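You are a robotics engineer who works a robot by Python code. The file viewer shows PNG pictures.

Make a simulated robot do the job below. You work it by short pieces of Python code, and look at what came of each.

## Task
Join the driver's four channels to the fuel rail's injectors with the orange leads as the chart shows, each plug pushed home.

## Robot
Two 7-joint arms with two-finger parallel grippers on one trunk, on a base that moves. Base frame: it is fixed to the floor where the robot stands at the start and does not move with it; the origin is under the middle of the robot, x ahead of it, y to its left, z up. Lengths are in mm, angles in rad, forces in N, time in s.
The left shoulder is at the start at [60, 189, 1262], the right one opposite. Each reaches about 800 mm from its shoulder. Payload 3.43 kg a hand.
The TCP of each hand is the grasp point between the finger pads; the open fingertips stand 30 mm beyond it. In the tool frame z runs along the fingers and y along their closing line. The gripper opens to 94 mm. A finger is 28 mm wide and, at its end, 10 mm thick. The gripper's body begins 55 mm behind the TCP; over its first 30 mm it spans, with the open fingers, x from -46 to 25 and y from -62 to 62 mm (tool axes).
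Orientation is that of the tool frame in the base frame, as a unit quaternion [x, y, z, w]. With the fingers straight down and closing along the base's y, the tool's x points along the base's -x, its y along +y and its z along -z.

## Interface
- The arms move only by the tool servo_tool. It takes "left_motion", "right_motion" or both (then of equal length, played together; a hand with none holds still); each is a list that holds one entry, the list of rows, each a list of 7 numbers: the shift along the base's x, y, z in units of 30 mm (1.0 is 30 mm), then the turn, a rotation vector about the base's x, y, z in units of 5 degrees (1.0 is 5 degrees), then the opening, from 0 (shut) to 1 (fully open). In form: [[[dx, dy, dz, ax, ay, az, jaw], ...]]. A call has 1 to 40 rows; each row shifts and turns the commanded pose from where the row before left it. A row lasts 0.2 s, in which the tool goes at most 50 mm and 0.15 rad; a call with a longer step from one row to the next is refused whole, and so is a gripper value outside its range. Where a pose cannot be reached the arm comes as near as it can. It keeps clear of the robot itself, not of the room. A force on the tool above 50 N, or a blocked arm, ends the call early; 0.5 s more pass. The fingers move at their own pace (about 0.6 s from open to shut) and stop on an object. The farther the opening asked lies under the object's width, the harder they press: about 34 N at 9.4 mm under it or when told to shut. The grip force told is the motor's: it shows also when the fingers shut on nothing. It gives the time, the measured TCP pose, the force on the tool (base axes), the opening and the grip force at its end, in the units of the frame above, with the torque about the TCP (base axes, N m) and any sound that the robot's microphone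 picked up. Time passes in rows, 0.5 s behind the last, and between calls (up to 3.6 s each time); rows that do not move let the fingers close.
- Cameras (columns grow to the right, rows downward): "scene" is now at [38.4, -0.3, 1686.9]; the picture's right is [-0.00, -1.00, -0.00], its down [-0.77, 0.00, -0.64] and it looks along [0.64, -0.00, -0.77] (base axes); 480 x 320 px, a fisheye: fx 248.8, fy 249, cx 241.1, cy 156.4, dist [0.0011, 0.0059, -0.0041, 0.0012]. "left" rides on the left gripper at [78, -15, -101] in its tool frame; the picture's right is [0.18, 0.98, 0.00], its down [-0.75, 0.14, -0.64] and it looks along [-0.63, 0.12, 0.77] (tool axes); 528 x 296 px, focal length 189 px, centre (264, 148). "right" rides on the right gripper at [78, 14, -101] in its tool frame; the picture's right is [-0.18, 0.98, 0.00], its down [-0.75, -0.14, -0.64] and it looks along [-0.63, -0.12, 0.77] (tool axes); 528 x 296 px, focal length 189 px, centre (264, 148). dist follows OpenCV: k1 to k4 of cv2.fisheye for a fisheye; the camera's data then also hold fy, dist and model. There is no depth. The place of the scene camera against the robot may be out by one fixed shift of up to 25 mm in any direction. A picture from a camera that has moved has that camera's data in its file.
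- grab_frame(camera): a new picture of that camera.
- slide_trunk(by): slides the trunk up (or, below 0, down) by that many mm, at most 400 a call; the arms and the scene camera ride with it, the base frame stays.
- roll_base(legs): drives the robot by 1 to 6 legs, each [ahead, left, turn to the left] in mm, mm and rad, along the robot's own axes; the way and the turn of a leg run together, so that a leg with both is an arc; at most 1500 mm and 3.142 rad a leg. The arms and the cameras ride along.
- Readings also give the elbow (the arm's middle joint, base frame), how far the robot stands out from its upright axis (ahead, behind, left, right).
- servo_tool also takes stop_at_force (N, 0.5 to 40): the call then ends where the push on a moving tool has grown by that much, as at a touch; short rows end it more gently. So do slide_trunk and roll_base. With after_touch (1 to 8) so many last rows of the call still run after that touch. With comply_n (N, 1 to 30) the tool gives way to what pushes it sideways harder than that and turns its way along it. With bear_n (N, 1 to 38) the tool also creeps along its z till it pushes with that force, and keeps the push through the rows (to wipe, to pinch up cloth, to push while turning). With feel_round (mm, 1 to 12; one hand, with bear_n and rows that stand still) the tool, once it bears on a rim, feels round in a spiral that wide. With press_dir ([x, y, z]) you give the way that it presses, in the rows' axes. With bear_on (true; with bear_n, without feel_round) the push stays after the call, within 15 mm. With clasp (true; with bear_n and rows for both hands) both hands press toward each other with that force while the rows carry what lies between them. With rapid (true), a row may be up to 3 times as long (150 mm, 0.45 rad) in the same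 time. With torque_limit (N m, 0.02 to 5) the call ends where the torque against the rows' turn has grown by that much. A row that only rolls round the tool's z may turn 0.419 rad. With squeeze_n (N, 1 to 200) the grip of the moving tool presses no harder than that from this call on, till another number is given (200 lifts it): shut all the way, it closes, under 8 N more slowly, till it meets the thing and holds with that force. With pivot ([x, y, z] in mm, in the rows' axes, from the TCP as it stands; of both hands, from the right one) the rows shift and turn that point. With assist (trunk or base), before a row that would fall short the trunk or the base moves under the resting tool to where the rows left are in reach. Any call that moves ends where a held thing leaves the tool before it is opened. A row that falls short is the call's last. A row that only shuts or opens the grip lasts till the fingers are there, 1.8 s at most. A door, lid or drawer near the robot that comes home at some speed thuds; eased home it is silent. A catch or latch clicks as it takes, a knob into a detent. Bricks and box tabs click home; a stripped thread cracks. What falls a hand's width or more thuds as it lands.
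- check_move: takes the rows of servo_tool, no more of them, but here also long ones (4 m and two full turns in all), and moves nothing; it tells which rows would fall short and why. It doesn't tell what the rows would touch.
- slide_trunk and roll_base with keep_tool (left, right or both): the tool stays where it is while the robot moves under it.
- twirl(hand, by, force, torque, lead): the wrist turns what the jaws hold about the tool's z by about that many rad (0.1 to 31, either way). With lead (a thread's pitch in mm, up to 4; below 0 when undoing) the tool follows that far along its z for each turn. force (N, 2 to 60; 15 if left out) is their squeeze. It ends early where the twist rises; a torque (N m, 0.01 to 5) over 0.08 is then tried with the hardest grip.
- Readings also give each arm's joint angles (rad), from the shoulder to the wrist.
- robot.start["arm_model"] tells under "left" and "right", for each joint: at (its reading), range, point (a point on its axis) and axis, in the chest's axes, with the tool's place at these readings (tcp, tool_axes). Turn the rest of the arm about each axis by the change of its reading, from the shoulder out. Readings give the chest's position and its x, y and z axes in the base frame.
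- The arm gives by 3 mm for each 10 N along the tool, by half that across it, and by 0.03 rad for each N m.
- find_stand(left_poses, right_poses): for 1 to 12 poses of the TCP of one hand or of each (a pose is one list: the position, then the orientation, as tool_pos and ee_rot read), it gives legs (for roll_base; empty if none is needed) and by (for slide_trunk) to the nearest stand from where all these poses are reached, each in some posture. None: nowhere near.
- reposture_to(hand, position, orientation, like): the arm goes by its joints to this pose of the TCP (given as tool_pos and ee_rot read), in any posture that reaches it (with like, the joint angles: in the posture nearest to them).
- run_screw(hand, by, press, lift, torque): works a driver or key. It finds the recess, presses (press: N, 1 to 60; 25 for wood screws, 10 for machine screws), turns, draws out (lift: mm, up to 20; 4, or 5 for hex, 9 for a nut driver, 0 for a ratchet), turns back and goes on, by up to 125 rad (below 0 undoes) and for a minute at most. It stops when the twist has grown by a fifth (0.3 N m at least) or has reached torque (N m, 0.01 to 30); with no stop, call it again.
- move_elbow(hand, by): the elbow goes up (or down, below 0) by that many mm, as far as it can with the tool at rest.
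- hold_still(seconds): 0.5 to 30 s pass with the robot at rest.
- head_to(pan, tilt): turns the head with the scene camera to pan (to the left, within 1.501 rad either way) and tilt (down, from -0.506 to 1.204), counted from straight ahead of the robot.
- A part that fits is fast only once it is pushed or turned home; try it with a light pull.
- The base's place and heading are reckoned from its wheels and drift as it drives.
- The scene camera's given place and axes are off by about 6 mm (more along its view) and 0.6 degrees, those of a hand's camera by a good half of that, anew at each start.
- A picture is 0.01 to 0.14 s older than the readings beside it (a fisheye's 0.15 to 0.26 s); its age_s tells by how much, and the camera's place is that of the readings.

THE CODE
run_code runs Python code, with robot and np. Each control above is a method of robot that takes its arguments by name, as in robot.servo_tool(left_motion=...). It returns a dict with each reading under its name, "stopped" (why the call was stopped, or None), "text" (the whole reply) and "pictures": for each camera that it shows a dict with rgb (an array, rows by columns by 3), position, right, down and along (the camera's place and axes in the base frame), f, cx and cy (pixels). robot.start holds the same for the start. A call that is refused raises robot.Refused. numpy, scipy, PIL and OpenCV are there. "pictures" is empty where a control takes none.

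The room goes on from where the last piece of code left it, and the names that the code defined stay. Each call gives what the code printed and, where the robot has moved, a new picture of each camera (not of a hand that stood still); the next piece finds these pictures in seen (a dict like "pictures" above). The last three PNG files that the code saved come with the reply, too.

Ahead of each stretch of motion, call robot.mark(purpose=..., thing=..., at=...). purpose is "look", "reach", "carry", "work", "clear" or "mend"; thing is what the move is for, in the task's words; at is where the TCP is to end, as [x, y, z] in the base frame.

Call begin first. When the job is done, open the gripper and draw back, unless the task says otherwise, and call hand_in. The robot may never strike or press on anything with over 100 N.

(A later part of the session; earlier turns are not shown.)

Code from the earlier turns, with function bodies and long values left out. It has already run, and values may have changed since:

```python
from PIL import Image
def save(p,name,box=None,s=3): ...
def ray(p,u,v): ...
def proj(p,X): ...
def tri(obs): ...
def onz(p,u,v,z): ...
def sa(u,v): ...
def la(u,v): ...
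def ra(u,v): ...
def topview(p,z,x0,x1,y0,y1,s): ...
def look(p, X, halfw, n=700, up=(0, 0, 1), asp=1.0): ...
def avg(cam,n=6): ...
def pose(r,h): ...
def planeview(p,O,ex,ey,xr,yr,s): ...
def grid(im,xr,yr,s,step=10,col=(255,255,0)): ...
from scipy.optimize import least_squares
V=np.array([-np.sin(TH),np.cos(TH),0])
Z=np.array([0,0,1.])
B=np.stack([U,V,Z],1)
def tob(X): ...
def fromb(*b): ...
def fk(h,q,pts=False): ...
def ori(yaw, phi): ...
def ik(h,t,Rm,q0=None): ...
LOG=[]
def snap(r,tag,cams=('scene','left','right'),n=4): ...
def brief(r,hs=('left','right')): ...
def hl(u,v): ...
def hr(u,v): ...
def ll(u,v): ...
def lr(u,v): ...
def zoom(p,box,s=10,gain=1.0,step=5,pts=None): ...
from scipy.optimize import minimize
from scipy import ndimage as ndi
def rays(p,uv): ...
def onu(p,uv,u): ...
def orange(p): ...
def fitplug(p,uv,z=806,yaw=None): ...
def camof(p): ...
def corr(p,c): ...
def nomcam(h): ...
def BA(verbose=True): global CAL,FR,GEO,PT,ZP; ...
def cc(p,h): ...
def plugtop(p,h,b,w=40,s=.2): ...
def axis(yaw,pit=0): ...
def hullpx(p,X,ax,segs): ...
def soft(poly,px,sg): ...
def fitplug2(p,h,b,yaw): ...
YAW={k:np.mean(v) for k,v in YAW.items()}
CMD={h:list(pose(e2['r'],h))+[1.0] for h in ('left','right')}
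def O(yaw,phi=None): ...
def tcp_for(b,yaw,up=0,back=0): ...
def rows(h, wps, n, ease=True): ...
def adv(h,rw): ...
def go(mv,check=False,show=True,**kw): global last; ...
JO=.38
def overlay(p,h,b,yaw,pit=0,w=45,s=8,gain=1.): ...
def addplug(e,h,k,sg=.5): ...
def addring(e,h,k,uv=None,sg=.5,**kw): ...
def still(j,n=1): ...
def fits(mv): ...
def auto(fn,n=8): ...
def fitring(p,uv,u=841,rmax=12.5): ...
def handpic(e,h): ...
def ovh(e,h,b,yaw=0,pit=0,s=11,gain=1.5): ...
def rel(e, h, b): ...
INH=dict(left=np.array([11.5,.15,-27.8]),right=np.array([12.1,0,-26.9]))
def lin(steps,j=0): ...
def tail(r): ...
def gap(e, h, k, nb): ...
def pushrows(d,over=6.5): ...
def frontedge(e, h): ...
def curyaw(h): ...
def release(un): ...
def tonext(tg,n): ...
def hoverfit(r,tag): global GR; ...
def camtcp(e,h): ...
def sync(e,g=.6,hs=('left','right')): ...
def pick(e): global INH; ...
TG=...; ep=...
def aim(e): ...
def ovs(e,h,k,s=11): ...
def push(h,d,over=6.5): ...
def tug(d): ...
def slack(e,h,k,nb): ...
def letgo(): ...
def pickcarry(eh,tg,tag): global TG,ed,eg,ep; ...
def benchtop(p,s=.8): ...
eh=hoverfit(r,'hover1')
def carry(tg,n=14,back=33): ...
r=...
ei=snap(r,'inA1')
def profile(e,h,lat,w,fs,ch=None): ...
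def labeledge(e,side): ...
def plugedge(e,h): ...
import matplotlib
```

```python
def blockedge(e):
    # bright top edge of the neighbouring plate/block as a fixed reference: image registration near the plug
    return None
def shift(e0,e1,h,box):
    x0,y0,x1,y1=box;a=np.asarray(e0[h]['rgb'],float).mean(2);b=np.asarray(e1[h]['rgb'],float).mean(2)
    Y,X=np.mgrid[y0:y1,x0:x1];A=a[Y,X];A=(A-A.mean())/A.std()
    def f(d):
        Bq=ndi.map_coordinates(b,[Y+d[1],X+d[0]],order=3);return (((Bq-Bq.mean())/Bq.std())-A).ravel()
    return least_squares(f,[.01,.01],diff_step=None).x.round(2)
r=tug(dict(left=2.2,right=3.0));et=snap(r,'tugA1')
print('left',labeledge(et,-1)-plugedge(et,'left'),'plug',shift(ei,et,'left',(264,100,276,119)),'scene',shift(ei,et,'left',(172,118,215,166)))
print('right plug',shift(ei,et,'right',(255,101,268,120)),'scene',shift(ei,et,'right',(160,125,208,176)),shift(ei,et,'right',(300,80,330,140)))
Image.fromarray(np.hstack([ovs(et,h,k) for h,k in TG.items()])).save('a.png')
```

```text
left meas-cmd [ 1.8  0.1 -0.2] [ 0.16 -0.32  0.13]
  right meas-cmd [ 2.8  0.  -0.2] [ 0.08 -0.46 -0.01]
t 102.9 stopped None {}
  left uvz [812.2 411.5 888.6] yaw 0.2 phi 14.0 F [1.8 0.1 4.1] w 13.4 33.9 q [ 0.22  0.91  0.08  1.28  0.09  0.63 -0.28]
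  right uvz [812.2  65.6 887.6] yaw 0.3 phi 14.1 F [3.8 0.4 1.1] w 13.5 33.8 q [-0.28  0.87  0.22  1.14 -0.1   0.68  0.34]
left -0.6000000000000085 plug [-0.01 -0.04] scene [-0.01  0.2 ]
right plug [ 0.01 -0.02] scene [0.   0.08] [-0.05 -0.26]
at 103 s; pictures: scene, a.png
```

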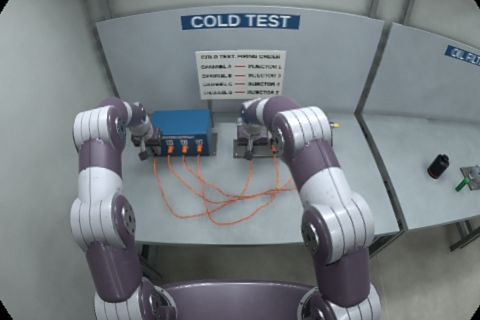

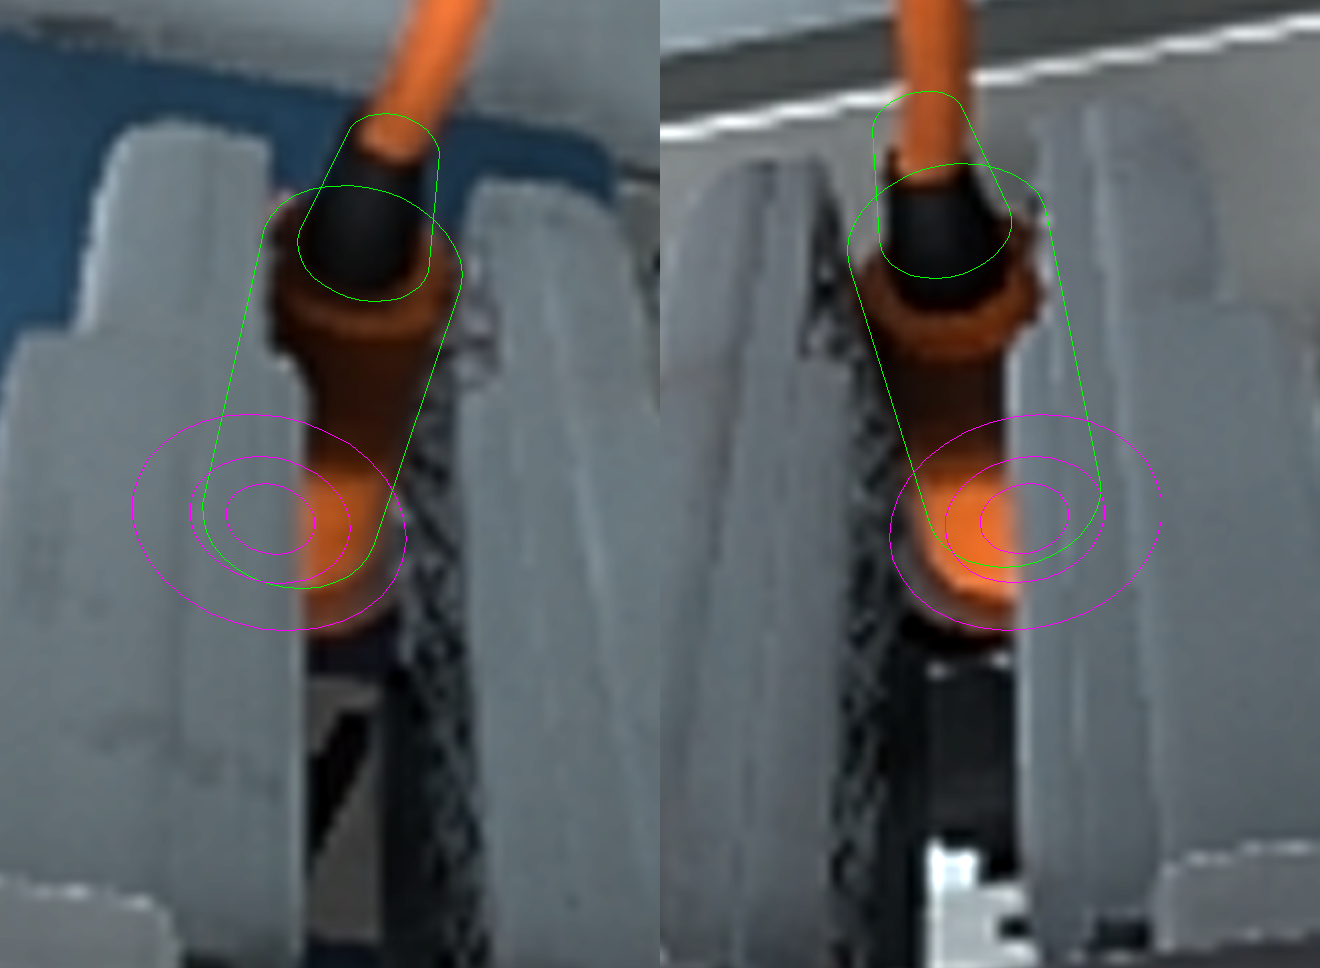

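```python
r=letgo();er=snap(r,'relA1')
rel_=[e for e in LOG if e['tag'].startswith('rel')]
def outerring(e,h):
    q=handpic(e,h);a=np.asarray(e[h]['rgb'],float)[...,0];an=np.radians(np.linspace(-100,100,41))
    def sc(x):
        s=[ndi.map_coordinates(a,proj(q,(np.c_[np.full(41,x[0]),x[1]+rr*np.sin(an),-27+rr*np.cos(an)])@B.T)[:,::-1].T,order=3).mean() for rr in (10.4,11.8)]
        return s[1]-s[0]
    x0=min(([f,l] for f in np.arange(22,34,1.5) for l in (-1,0,1)),key=sc);return minimize(sc,x0,method='Nelder-Mead',options=dict(initial_simplex=np.array(x0)+np.array([[0,0],[.5,0],[0,.5]]),xatol=.02,fatol=.01)).x
def reliefedge(e,h,l):
    fs=np.arange(-12,8,.1);y=profile(e,h,l+np.array([-1,0,1.]),-27+4.5,fs,0);return fs[np.argmax(ndi.gaussian_filter1d(y,6,order=1))]
for h in ('left','right'):
    for e in rel_:
        x=outerring(e,h);print(h,e['tag'],x.round(1),'stands out',round(x[0]-reliefedge(e,h,x[1]),1))
Image.fromarray(np.vstack([np.hstack([zoom(e[h],(240,88,290,176),8,1.4,0) for e in rel_]) for h in ('left','right')])).save('a.png')
```

```text
left meas-cmd [ 1.9 -1.9 -0.9] [ 0.03 -0.23  0.12]
  right meas-cmd [0.7 0.8 0.3] [0. 0. 0.]
t 104.3 stopped None {}
  left uvz [812.3 409.5 887.9] yaw 0.2 phi 13.9 F [ 0.8 -0.1 -0.4] w 35.3 0.0 q [ 0.22  0.91  0.08  1.28  0.09  0.63 -0.28]
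  right uvz [810.1  66.4 888.1] yaw 0.4 phi 13.7 F [0.3 0.4 0.4] w 35.3 0.0 q [-0.28  0.88  0.22  1.14 -0.1   0.68  0.34]
left relC4 [23.   0.1] stands out 29.3
left relB3 [28.   0.1] stands out 29.2
left relD2 [27.9  0.4] stands out 28.8
left relA1 [28.2  0.8] stands out 30.9
right relC4 [26.8  0.6] stands out 30.9
right relB3 [31.6 -0.5] stands out 30.8
right relD2 [25.3 -0.2] stands out 30.6
right relA1 [33.8  0.1] stands out 29.9
at 104 s; pictures: scene, right, left, a.png
```

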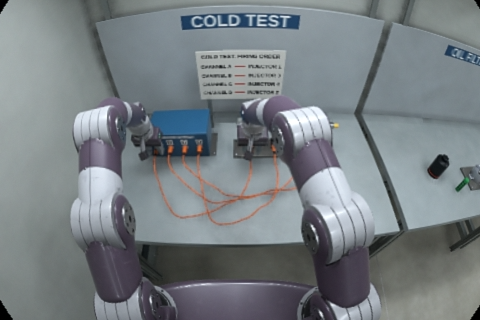

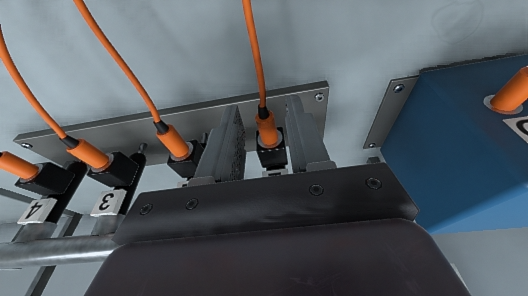

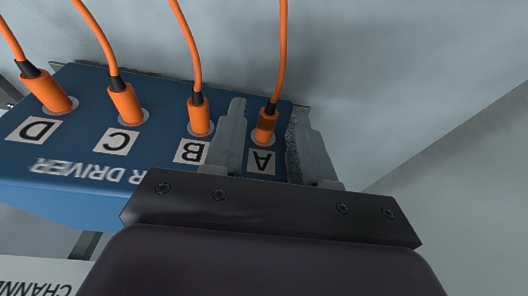

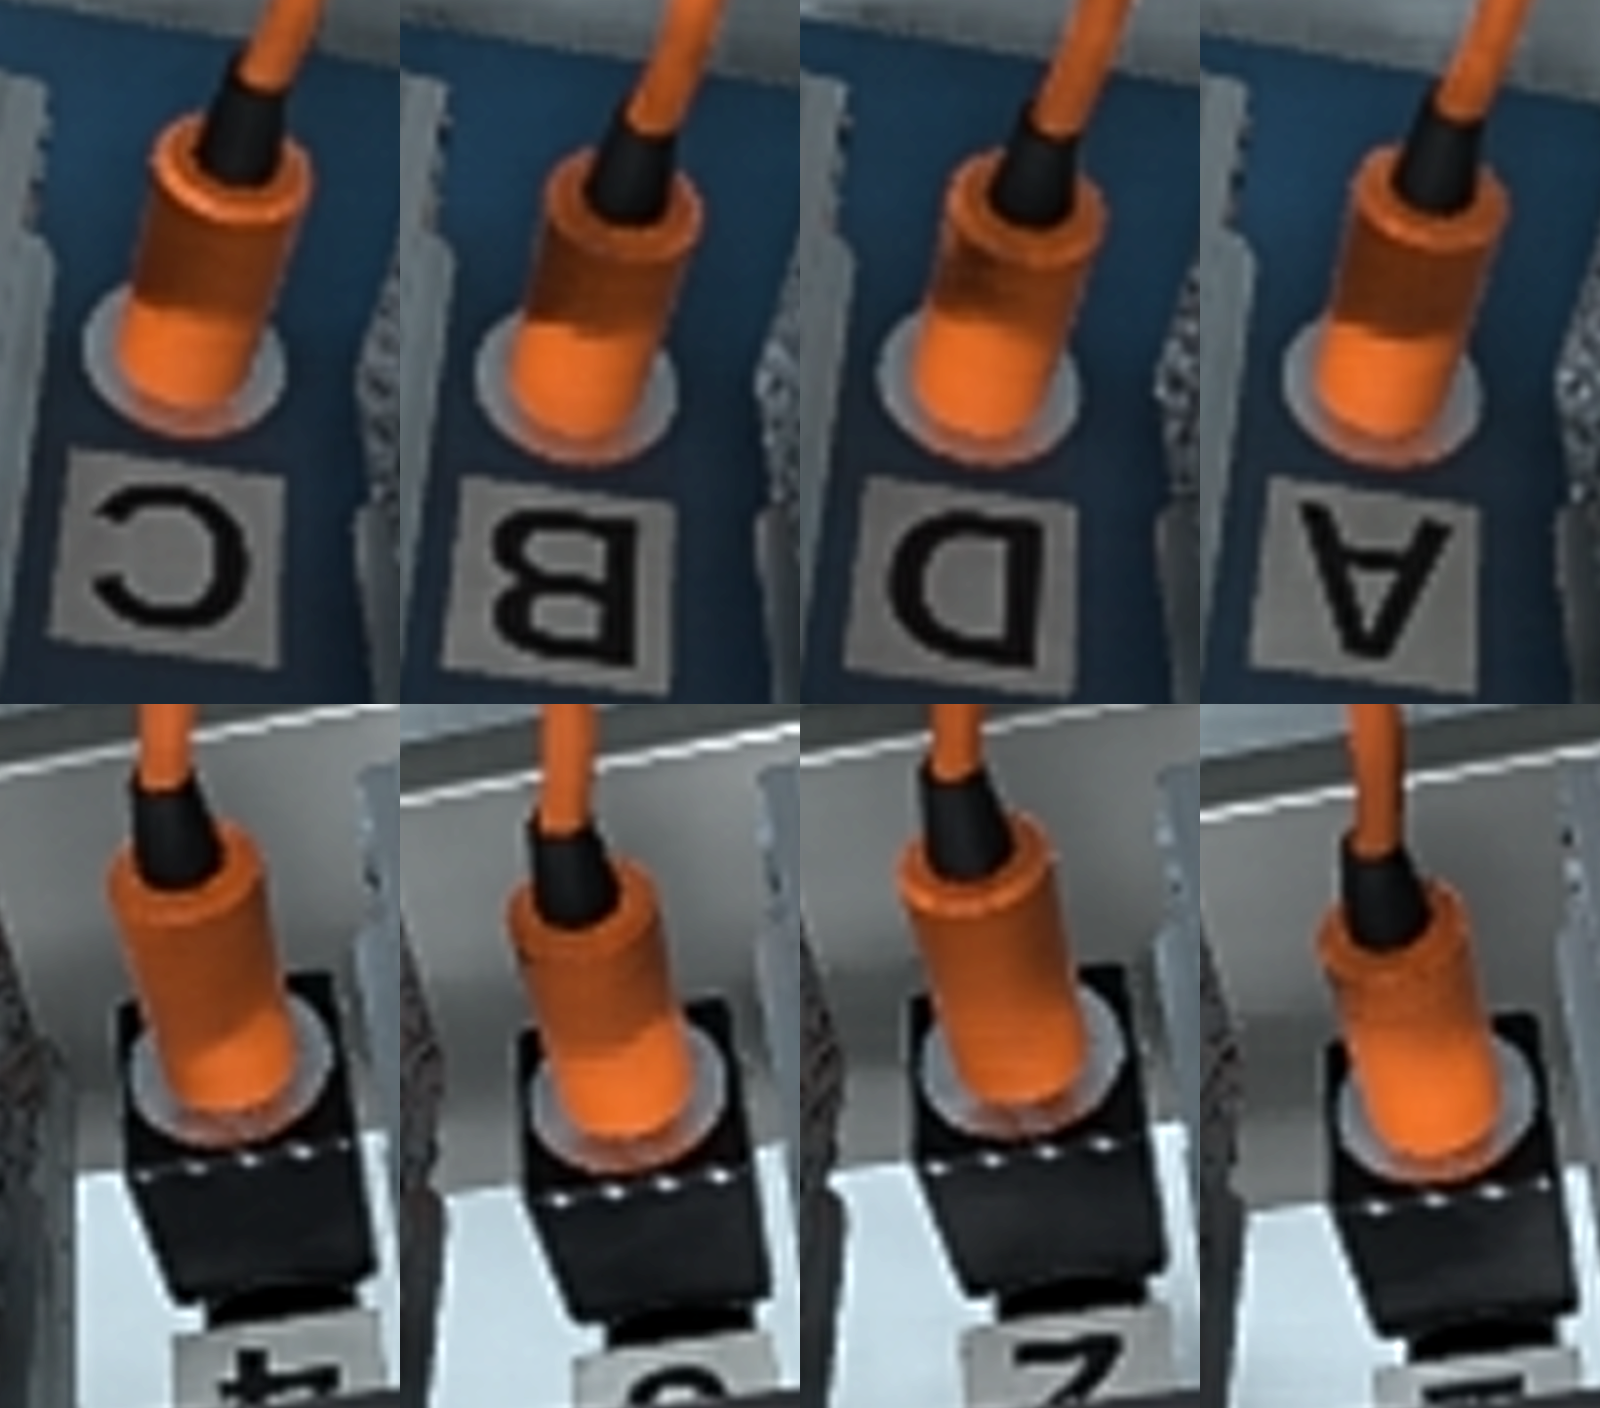

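```python
def face(e,h,k,s=.1,w=16):
    b=PT[k];return (planeview(cc(e[h],h),fromb(b),-V,-Z,(-w,w),(-w,w),s)*1.4).clip(0,255).astype(np.uint8)[:319,:319]
rb={e['tag']:e for e in rel_}
Image.fromarray(np.vstack([np.hstack([face(er,'left',k) for k in 'ABCD']),np.hstack([face(rb[t],'left',k) for t,k in (('relA1','A'),('relB3','B'),('relC4','C'),('relD2','D'))]),np.hstack([face(er,'right',k) for k in ('I1','I2','I3','I4')]),np.hstack([face(rb[t],'right',k) for t,k in (('relA1','I1'),('relD2','I2'),('relB3','I3'),('relC4','I4'))])])).save('a.png')
save(avg('scene',8),'b.png',(190,45,292,105),10)
```

```text
at 104 s; pictures: a.png, b.png
```

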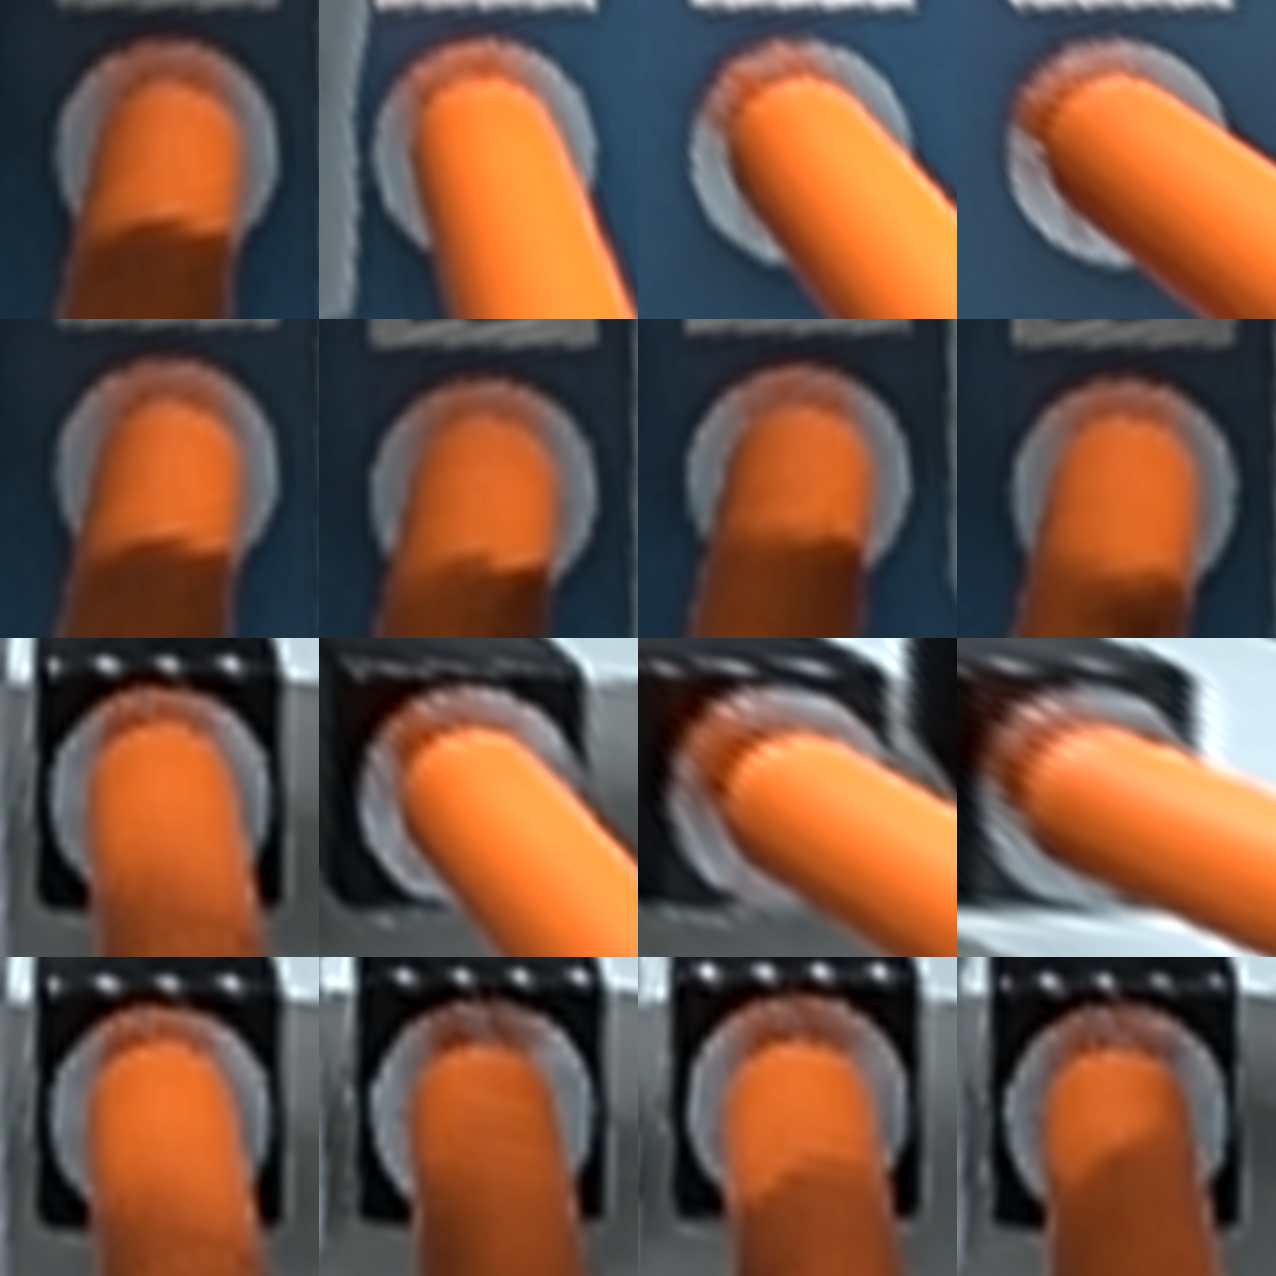

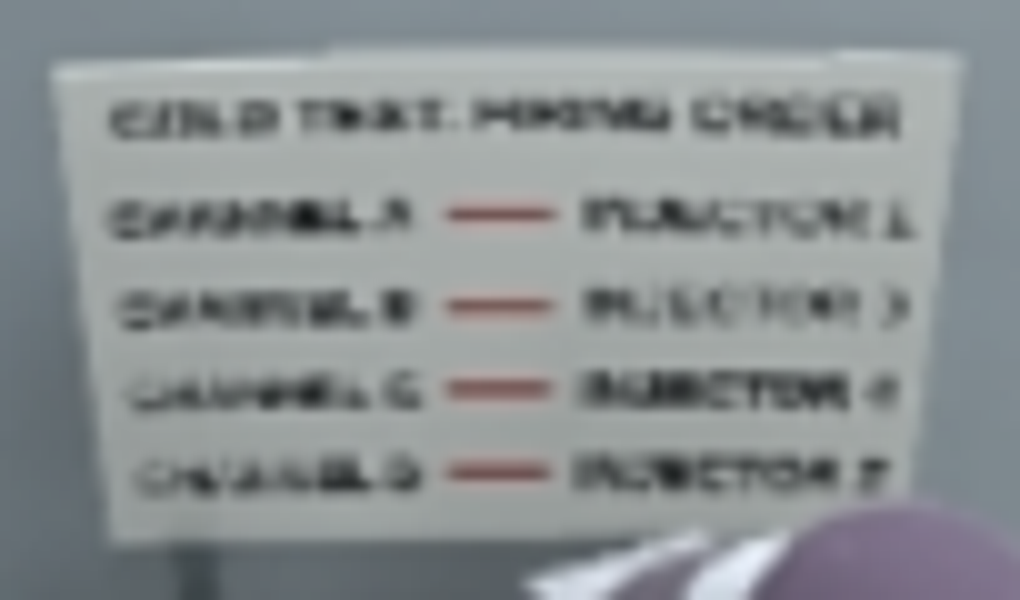

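```python
mv={}
for h,dv in (('left',-10),('right',-90)):
    t0=tob(CMD[h][0]);mv[h]=rows(h,[(.22,fromb(t0+[-16,0,32]),CMD[h][1],JO),(1,fromb(t0+[-160,dv,125]),O(0),1.)],11)
robot.mark(purpose='clear',thing='connected orange leads',at=(CMD['left'][0]+fromb(-160,-10,125)).tolist())
r=go(mv);ef=snap(r,'final')
save(ef['scene'],'a.png',(110,90,370,260),5)
Image.fromarray(ef['left']['rgb'][::-1,::-1]).resize((1320,740),Image.BICUBIC).save('b.png');Image.fromarray(ef['right']['rgb'][::-1,::-1]).resize((1320,740),Image.BICUBIC).save('c.png')
```

```text
left meas-cmd [ 2.1 -0.6 -0.1] [-0.26  0.01  0.26]
  right meas-cmd [ 1.  -0.6 -0.8] [ 0.14  0.08 -0.14]
t 107.0 stopped None {}
  left uvz [ 652.5  400.9 1013.7] yaw 0.3 phi 15.0 F [-0.7 -0.9  0.7] w 93.7 0.1 q [ 0.29  0.21  0.18  1.94  0.14  0.57 -0.39]
  right uvz [ 650.4  -25.1 1012. ] yaw -0.2 phi 14.9 F [-0.1  0.5 -0.1] w 94.1 0.0 q [-0.15  0.09  0.36  1.87 -0.06  0.56  0.2 ]
at 107 s; pictures: scene, right, left, a.png, b.png, c.png
```

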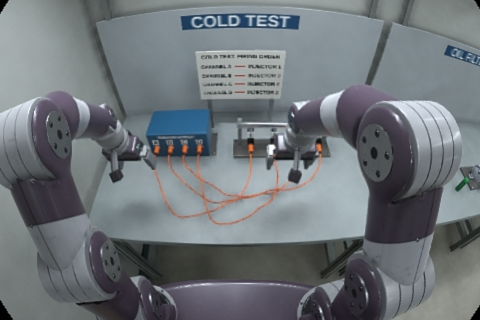

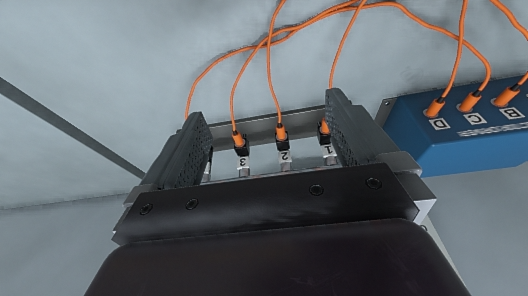

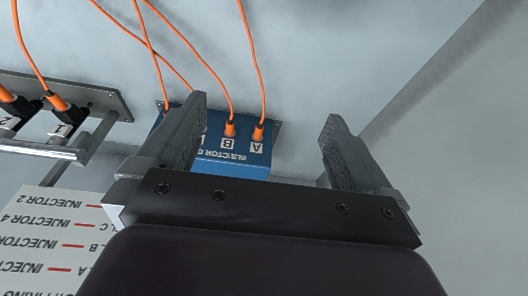

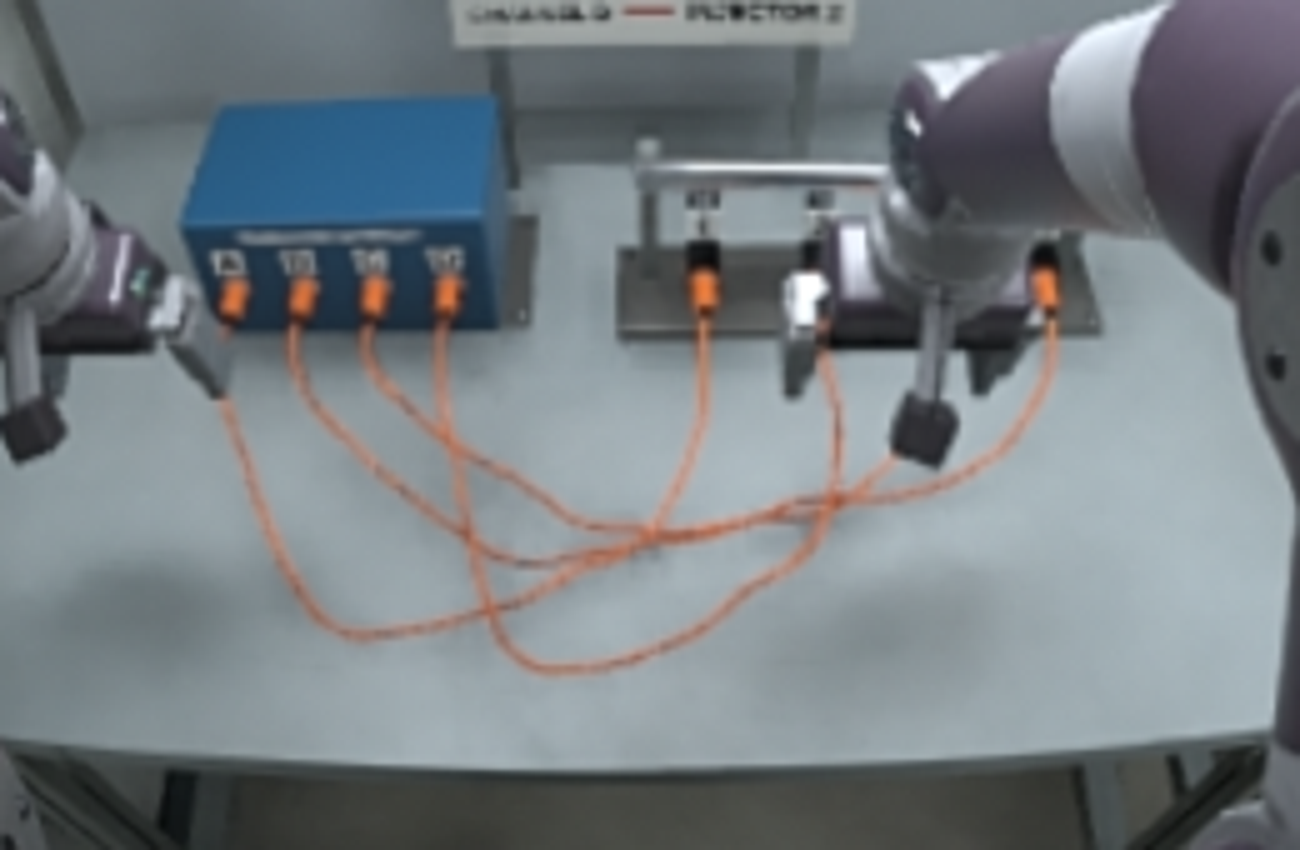

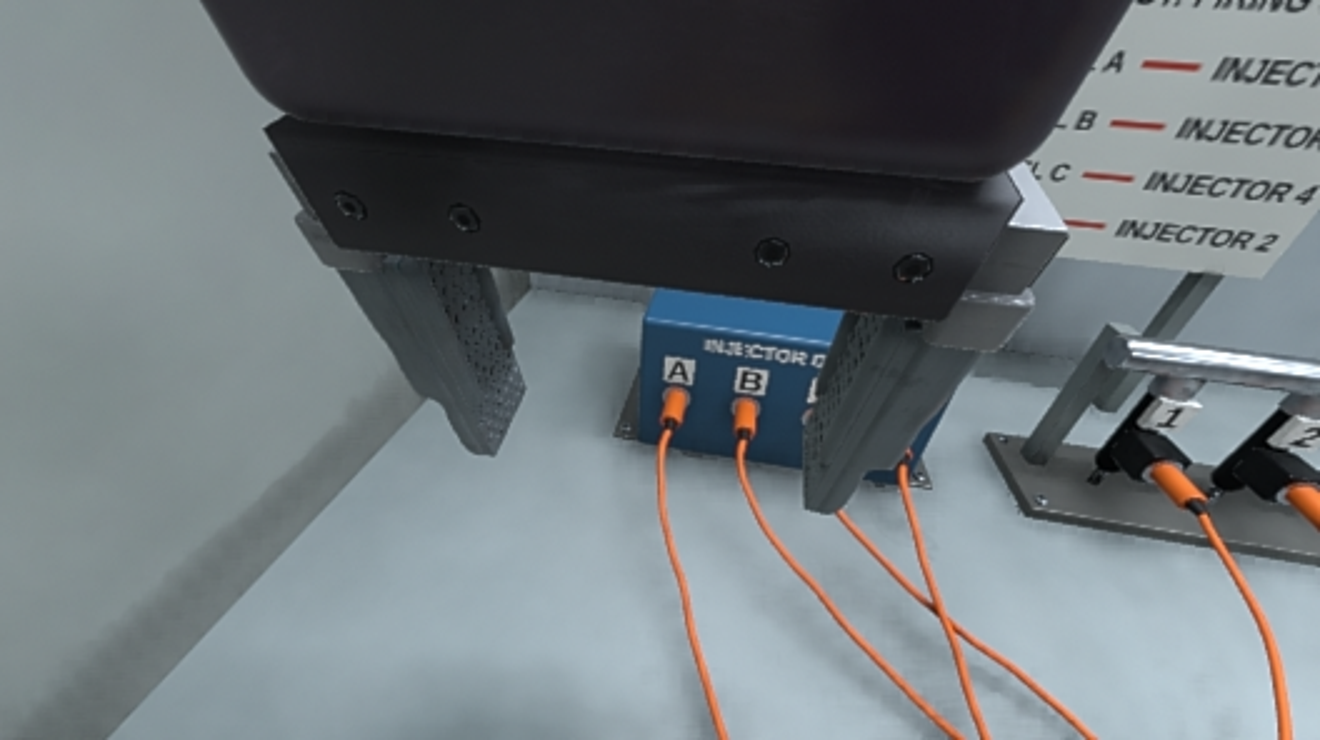

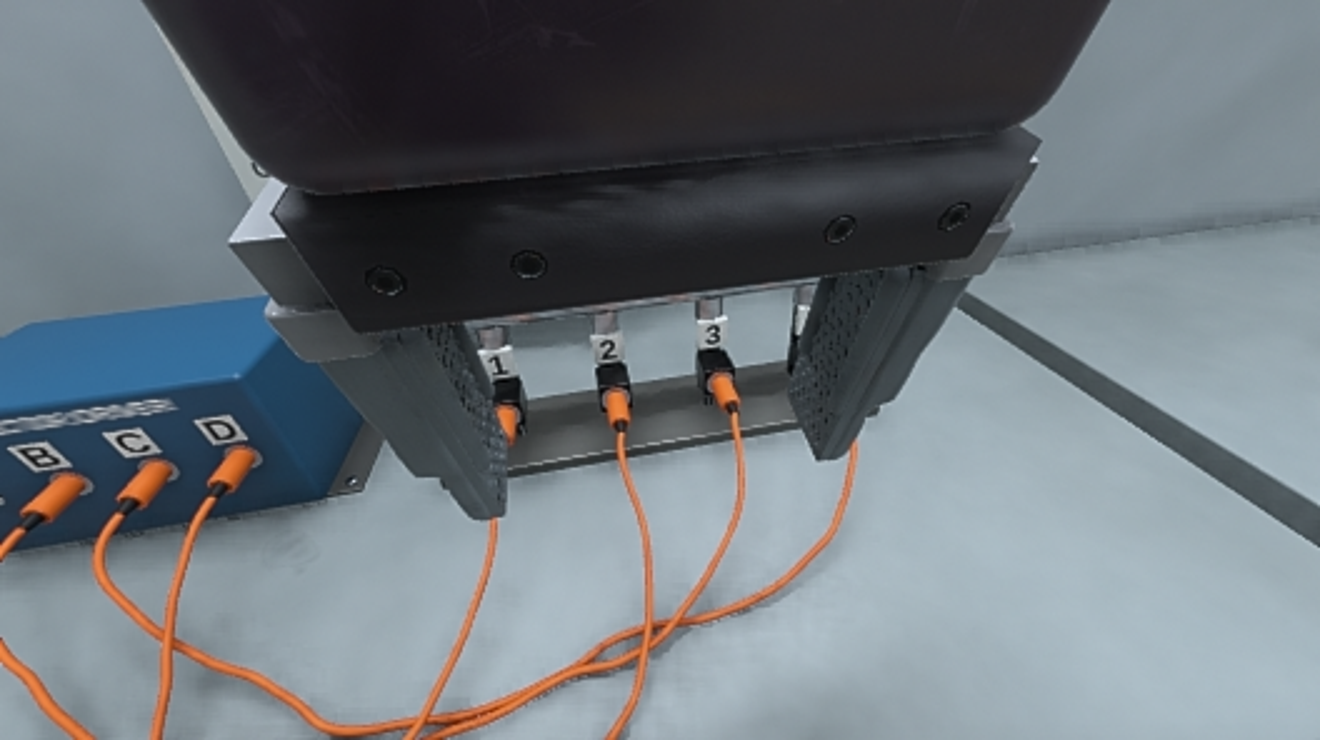

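Request:
hand_in()

```text
Handed in.
```

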